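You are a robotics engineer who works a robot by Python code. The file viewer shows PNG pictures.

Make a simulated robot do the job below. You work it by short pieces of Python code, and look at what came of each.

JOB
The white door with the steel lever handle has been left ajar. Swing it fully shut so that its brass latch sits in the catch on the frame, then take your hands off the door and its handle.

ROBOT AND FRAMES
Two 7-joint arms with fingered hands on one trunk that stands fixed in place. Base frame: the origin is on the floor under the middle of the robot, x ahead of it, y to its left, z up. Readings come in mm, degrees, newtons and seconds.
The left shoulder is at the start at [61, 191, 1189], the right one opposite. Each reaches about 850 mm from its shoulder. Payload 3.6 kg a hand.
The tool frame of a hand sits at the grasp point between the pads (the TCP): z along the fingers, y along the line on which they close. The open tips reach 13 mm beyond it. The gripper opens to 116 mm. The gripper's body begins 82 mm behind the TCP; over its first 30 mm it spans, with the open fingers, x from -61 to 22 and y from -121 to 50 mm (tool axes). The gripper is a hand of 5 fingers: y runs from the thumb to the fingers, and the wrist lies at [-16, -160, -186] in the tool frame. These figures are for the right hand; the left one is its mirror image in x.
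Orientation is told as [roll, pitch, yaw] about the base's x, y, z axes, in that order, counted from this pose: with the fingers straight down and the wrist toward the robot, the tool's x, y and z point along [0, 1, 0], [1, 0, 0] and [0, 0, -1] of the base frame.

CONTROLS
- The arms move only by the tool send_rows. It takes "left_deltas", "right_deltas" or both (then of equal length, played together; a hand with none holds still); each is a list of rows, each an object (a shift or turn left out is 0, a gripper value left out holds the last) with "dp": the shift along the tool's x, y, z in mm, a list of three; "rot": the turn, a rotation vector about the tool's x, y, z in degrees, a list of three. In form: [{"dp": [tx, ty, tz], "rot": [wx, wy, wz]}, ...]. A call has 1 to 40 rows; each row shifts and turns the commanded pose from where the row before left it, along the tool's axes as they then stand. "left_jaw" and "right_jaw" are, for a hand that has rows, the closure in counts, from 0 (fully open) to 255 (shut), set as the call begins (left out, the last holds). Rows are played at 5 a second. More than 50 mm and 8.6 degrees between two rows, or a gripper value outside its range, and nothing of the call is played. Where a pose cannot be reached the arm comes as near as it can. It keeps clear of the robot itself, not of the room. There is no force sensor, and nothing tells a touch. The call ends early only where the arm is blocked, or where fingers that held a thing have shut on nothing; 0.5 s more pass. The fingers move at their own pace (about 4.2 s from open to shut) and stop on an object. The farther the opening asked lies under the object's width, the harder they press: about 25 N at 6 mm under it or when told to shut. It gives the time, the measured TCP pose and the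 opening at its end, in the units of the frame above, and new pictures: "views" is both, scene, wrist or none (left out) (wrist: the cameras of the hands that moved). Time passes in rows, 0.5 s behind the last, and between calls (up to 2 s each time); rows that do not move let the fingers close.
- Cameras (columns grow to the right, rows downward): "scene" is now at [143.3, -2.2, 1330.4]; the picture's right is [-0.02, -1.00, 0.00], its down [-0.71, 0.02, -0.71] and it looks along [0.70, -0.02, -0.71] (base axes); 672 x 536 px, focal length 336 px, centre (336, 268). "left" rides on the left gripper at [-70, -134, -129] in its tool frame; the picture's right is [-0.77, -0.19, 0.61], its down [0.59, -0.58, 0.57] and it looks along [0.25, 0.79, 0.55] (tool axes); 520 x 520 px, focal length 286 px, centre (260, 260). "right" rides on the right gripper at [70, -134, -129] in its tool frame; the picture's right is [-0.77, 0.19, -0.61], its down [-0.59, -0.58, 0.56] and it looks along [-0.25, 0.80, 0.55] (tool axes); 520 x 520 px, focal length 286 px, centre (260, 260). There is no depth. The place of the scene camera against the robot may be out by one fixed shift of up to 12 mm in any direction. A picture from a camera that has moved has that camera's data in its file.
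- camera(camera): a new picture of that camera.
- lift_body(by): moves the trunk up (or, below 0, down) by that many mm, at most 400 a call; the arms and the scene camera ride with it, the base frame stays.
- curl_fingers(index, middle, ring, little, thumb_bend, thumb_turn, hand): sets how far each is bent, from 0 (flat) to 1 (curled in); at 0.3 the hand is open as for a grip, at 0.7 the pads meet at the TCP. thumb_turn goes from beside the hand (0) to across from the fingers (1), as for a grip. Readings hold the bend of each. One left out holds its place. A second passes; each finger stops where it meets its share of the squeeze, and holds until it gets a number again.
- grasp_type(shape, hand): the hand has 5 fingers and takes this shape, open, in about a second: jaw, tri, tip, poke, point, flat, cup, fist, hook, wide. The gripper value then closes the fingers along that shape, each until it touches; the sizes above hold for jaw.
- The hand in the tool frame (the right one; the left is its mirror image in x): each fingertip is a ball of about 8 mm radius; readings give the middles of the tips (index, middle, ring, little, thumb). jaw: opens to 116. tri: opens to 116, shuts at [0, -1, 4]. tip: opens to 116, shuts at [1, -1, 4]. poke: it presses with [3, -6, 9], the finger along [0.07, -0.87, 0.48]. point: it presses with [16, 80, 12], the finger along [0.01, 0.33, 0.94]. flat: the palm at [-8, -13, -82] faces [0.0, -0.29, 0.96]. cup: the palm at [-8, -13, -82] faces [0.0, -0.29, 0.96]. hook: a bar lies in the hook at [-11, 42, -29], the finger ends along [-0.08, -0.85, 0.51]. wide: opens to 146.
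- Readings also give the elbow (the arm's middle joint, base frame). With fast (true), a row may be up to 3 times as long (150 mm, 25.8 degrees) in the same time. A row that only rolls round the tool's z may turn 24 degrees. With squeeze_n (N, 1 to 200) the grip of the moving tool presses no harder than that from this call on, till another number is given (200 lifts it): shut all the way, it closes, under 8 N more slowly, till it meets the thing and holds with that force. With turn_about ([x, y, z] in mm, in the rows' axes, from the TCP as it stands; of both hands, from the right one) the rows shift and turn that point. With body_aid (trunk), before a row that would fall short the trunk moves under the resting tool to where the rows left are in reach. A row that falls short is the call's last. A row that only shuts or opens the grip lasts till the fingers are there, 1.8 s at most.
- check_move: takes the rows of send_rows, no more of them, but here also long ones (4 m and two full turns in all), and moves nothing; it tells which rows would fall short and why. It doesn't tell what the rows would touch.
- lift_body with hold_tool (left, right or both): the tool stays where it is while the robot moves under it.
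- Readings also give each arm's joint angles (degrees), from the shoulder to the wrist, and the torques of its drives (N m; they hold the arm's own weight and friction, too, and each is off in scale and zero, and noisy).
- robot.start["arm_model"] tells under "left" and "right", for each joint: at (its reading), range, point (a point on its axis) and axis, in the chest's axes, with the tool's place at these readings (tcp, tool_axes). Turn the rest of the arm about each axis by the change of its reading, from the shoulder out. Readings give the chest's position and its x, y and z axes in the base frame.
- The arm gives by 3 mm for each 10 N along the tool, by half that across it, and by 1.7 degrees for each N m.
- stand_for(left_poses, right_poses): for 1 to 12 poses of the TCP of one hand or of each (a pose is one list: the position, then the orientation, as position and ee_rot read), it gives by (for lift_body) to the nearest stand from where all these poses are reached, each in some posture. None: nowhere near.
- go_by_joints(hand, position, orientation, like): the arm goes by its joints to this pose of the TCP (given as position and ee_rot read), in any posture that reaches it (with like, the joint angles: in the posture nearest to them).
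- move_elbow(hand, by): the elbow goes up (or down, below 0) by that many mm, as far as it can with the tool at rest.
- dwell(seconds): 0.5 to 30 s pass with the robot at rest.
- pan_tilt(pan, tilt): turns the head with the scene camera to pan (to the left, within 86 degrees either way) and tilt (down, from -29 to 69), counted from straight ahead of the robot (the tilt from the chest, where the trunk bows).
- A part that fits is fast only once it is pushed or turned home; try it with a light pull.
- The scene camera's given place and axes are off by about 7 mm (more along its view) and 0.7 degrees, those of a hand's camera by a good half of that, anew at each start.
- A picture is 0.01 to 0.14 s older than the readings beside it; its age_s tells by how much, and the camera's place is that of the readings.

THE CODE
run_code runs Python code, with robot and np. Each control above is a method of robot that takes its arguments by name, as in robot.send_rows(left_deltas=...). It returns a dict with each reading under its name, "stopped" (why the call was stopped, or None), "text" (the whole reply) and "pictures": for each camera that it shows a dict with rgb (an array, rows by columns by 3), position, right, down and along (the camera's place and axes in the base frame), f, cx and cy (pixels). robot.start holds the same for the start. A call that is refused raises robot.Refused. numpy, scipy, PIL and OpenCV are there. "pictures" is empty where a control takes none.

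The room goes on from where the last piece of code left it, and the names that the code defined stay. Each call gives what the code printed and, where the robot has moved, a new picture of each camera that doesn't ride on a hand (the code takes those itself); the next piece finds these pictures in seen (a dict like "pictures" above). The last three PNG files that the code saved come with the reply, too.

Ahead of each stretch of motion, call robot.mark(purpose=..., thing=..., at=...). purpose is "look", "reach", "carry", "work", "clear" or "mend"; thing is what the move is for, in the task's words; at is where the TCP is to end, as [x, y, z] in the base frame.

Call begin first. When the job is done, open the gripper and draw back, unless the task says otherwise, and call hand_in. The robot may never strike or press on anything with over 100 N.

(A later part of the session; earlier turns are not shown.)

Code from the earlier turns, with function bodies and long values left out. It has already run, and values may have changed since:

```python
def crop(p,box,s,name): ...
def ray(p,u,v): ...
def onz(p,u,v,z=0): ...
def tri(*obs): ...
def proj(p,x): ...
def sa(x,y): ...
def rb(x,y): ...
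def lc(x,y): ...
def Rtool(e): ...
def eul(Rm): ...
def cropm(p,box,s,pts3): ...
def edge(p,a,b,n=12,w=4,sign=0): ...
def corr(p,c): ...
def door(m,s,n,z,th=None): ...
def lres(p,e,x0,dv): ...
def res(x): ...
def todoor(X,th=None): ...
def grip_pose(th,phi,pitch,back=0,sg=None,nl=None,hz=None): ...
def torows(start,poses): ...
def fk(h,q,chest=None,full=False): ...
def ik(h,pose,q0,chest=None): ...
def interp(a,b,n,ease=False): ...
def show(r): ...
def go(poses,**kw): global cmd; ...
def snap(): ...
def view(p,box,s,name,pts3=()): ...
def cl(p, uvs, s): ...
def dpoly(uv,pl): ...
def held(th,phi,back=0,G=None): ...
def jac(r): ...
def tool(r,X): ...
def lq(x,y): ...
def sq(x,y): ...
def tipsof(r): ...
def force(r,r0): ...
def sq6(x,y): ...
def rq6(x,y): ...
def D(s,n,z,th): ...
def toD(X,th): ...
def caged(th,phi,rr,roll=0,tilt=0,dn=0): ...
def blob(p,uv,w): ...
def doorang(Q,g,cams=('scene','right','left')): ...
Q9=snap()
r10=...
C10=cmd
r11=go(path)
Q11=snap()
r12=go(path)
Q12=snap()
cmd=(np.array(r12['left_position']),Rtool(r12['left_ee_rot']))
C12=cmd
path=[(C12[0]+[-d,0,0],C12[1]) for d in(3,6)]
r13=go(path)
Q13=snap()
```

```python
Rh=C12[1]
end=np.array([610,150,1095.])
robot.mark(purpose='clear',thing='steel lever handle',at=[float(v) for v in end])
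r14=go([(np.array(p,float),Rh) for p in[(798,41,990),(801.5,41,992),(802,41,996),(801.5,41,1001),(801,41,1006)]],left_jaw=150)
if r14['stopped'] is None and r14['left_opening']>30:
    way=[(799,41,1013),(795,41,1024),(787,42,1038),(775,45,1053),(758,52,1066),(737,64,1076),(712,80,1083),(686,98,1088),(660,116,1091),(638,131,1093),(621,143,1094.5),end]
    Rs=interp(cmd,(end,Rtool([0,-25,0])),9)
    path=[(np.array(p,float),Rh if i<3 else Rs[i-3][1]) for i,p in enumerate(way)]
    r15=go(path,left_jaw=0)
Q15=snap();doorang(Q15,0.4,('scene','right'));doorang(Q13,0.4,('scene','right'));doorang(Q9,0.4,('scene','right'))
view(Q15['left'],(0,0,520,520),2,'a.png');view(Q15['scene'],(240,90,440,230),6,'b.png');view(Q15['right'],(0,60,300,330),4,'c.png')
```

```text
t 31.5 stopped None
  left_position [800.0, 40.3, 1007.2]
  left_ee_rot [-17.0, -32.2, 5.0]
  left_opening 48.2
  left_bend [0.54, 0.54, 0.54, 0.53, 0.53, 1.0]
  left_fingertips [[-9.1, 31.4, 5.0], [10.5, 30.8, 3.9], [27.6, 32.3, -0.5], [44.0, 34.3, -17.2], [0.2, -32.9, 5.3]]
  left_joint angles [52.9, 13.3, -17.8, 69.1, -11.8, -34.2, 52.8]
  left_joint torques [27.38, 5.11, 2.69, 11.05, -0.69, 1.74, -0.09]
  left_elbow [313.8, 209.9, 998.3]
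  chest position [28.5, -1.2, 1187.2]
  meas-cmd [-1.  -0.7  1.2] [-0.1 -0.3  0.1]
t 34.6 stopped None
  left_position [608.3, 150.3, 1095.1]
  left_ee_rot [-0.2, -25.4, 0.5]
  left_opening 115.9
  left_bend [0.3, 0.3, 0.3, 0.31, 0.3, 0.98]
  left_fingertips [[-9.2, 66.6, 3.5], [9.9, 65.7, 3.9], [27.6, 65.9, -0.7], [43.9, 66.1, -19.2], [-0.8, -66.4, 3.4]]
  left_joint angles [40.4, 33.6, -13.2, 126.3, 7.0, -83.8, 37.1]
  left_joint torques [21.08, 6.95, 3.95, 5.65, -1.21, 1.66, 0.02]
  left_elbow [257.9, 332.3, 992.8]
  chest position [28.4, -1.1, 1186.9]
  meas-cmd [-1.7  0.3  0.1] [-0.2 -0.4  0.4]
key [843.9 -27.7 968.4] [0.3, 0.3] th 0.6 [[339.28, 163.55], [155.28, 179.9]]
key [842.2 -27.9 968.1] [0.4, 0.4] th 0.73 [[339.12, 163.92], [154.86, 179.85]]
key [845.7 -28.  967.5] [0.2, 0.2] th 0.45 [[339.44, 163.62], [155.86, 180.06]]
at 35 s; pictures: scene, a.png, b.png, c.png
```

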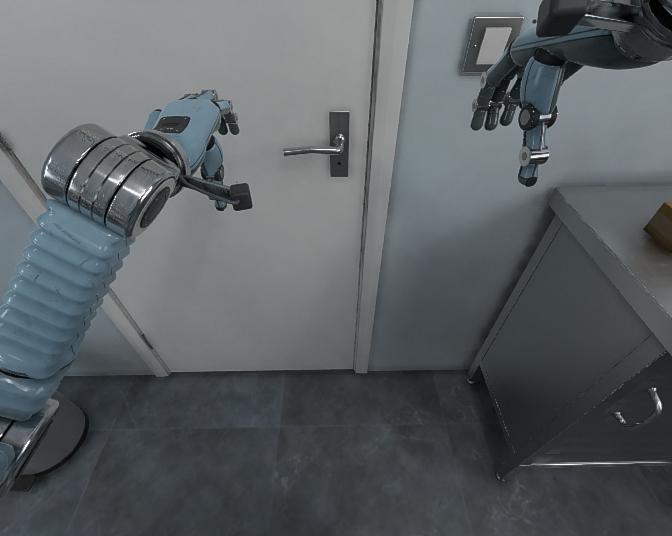

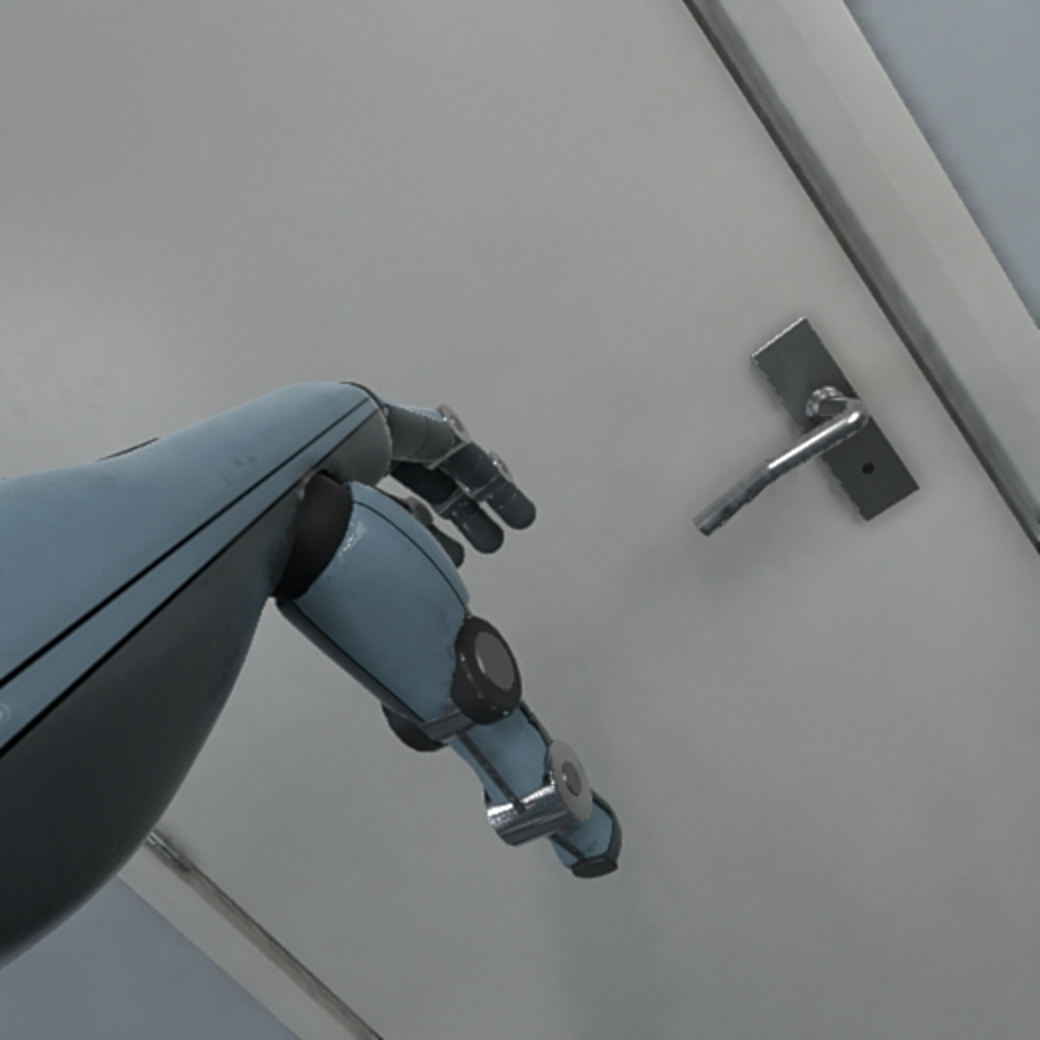

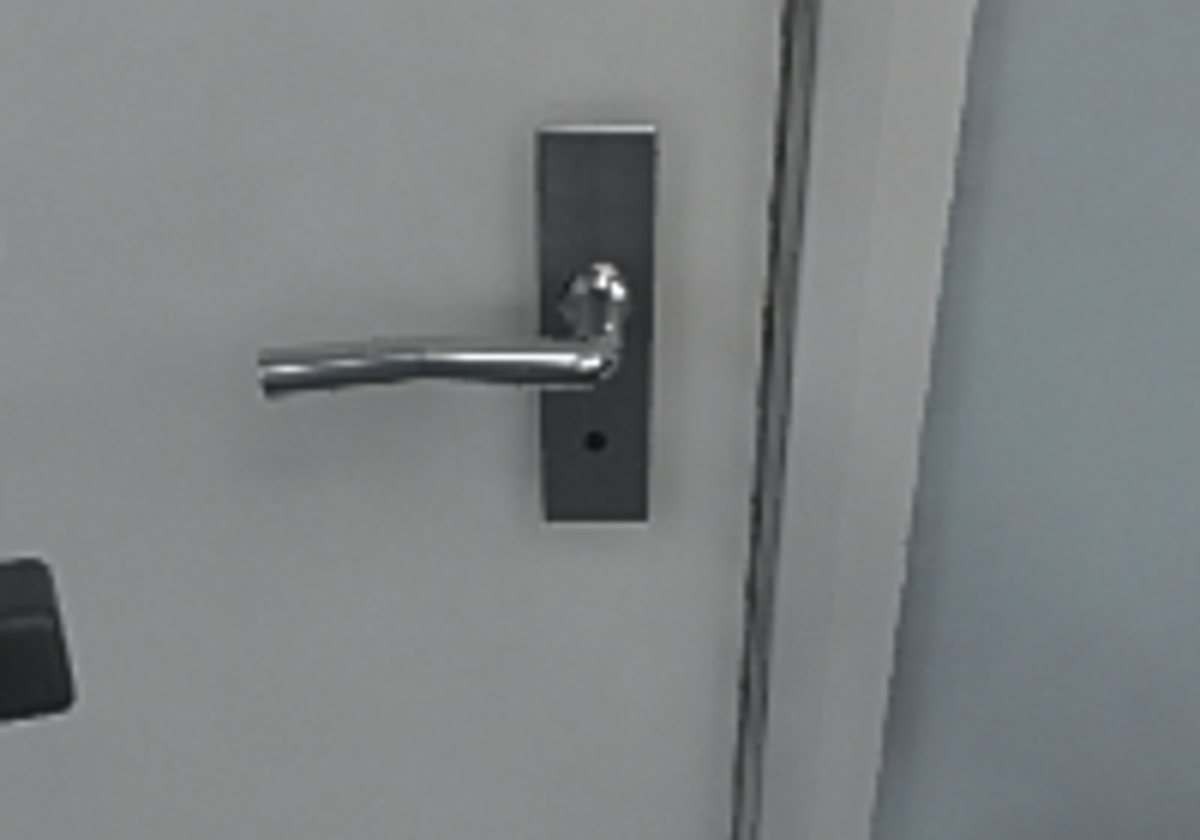

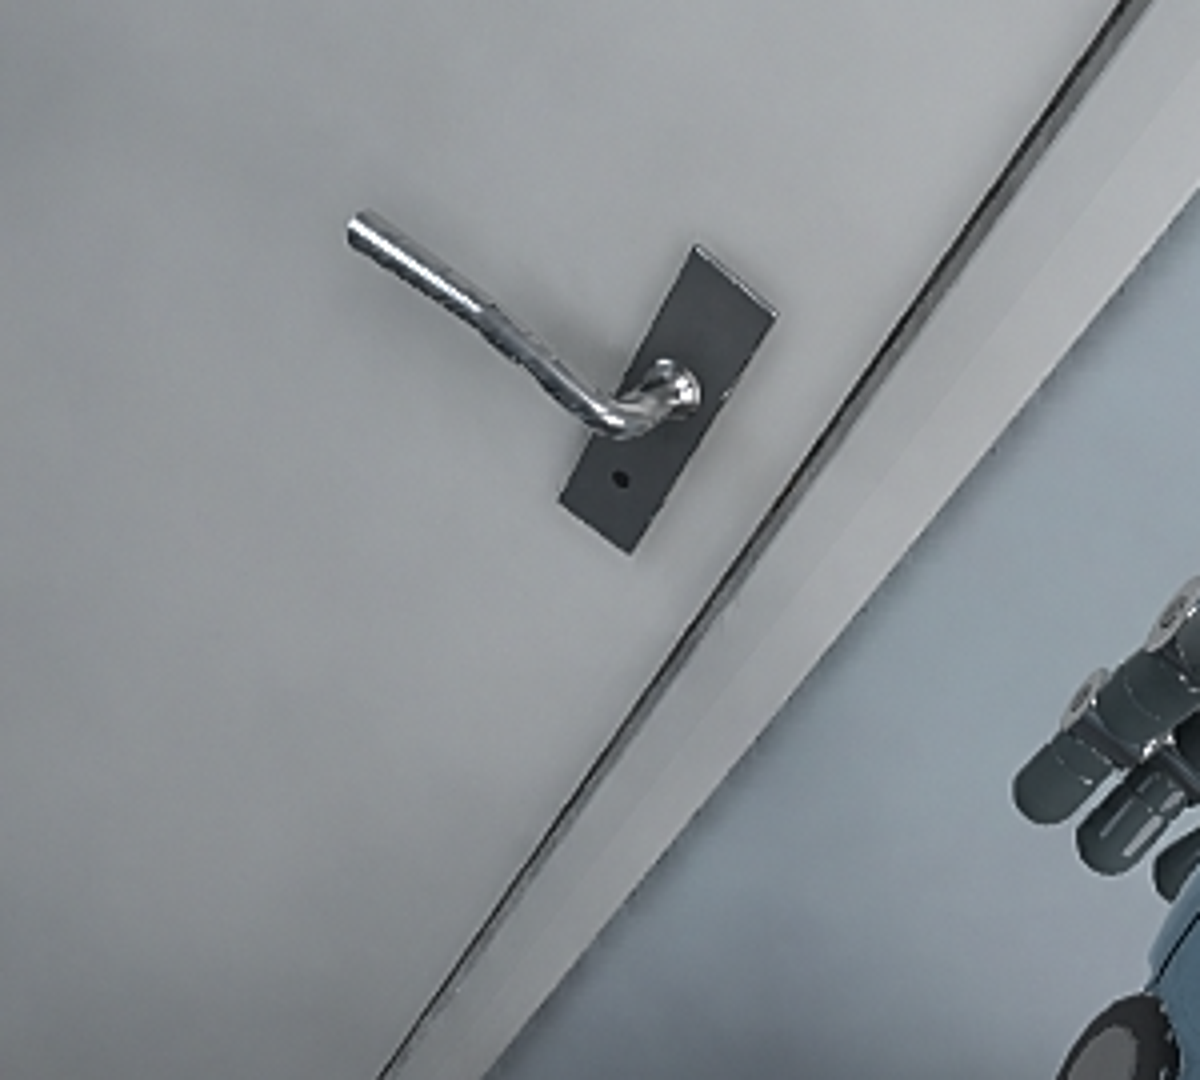

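Request:
hand_in()

```text
Handed in.
```

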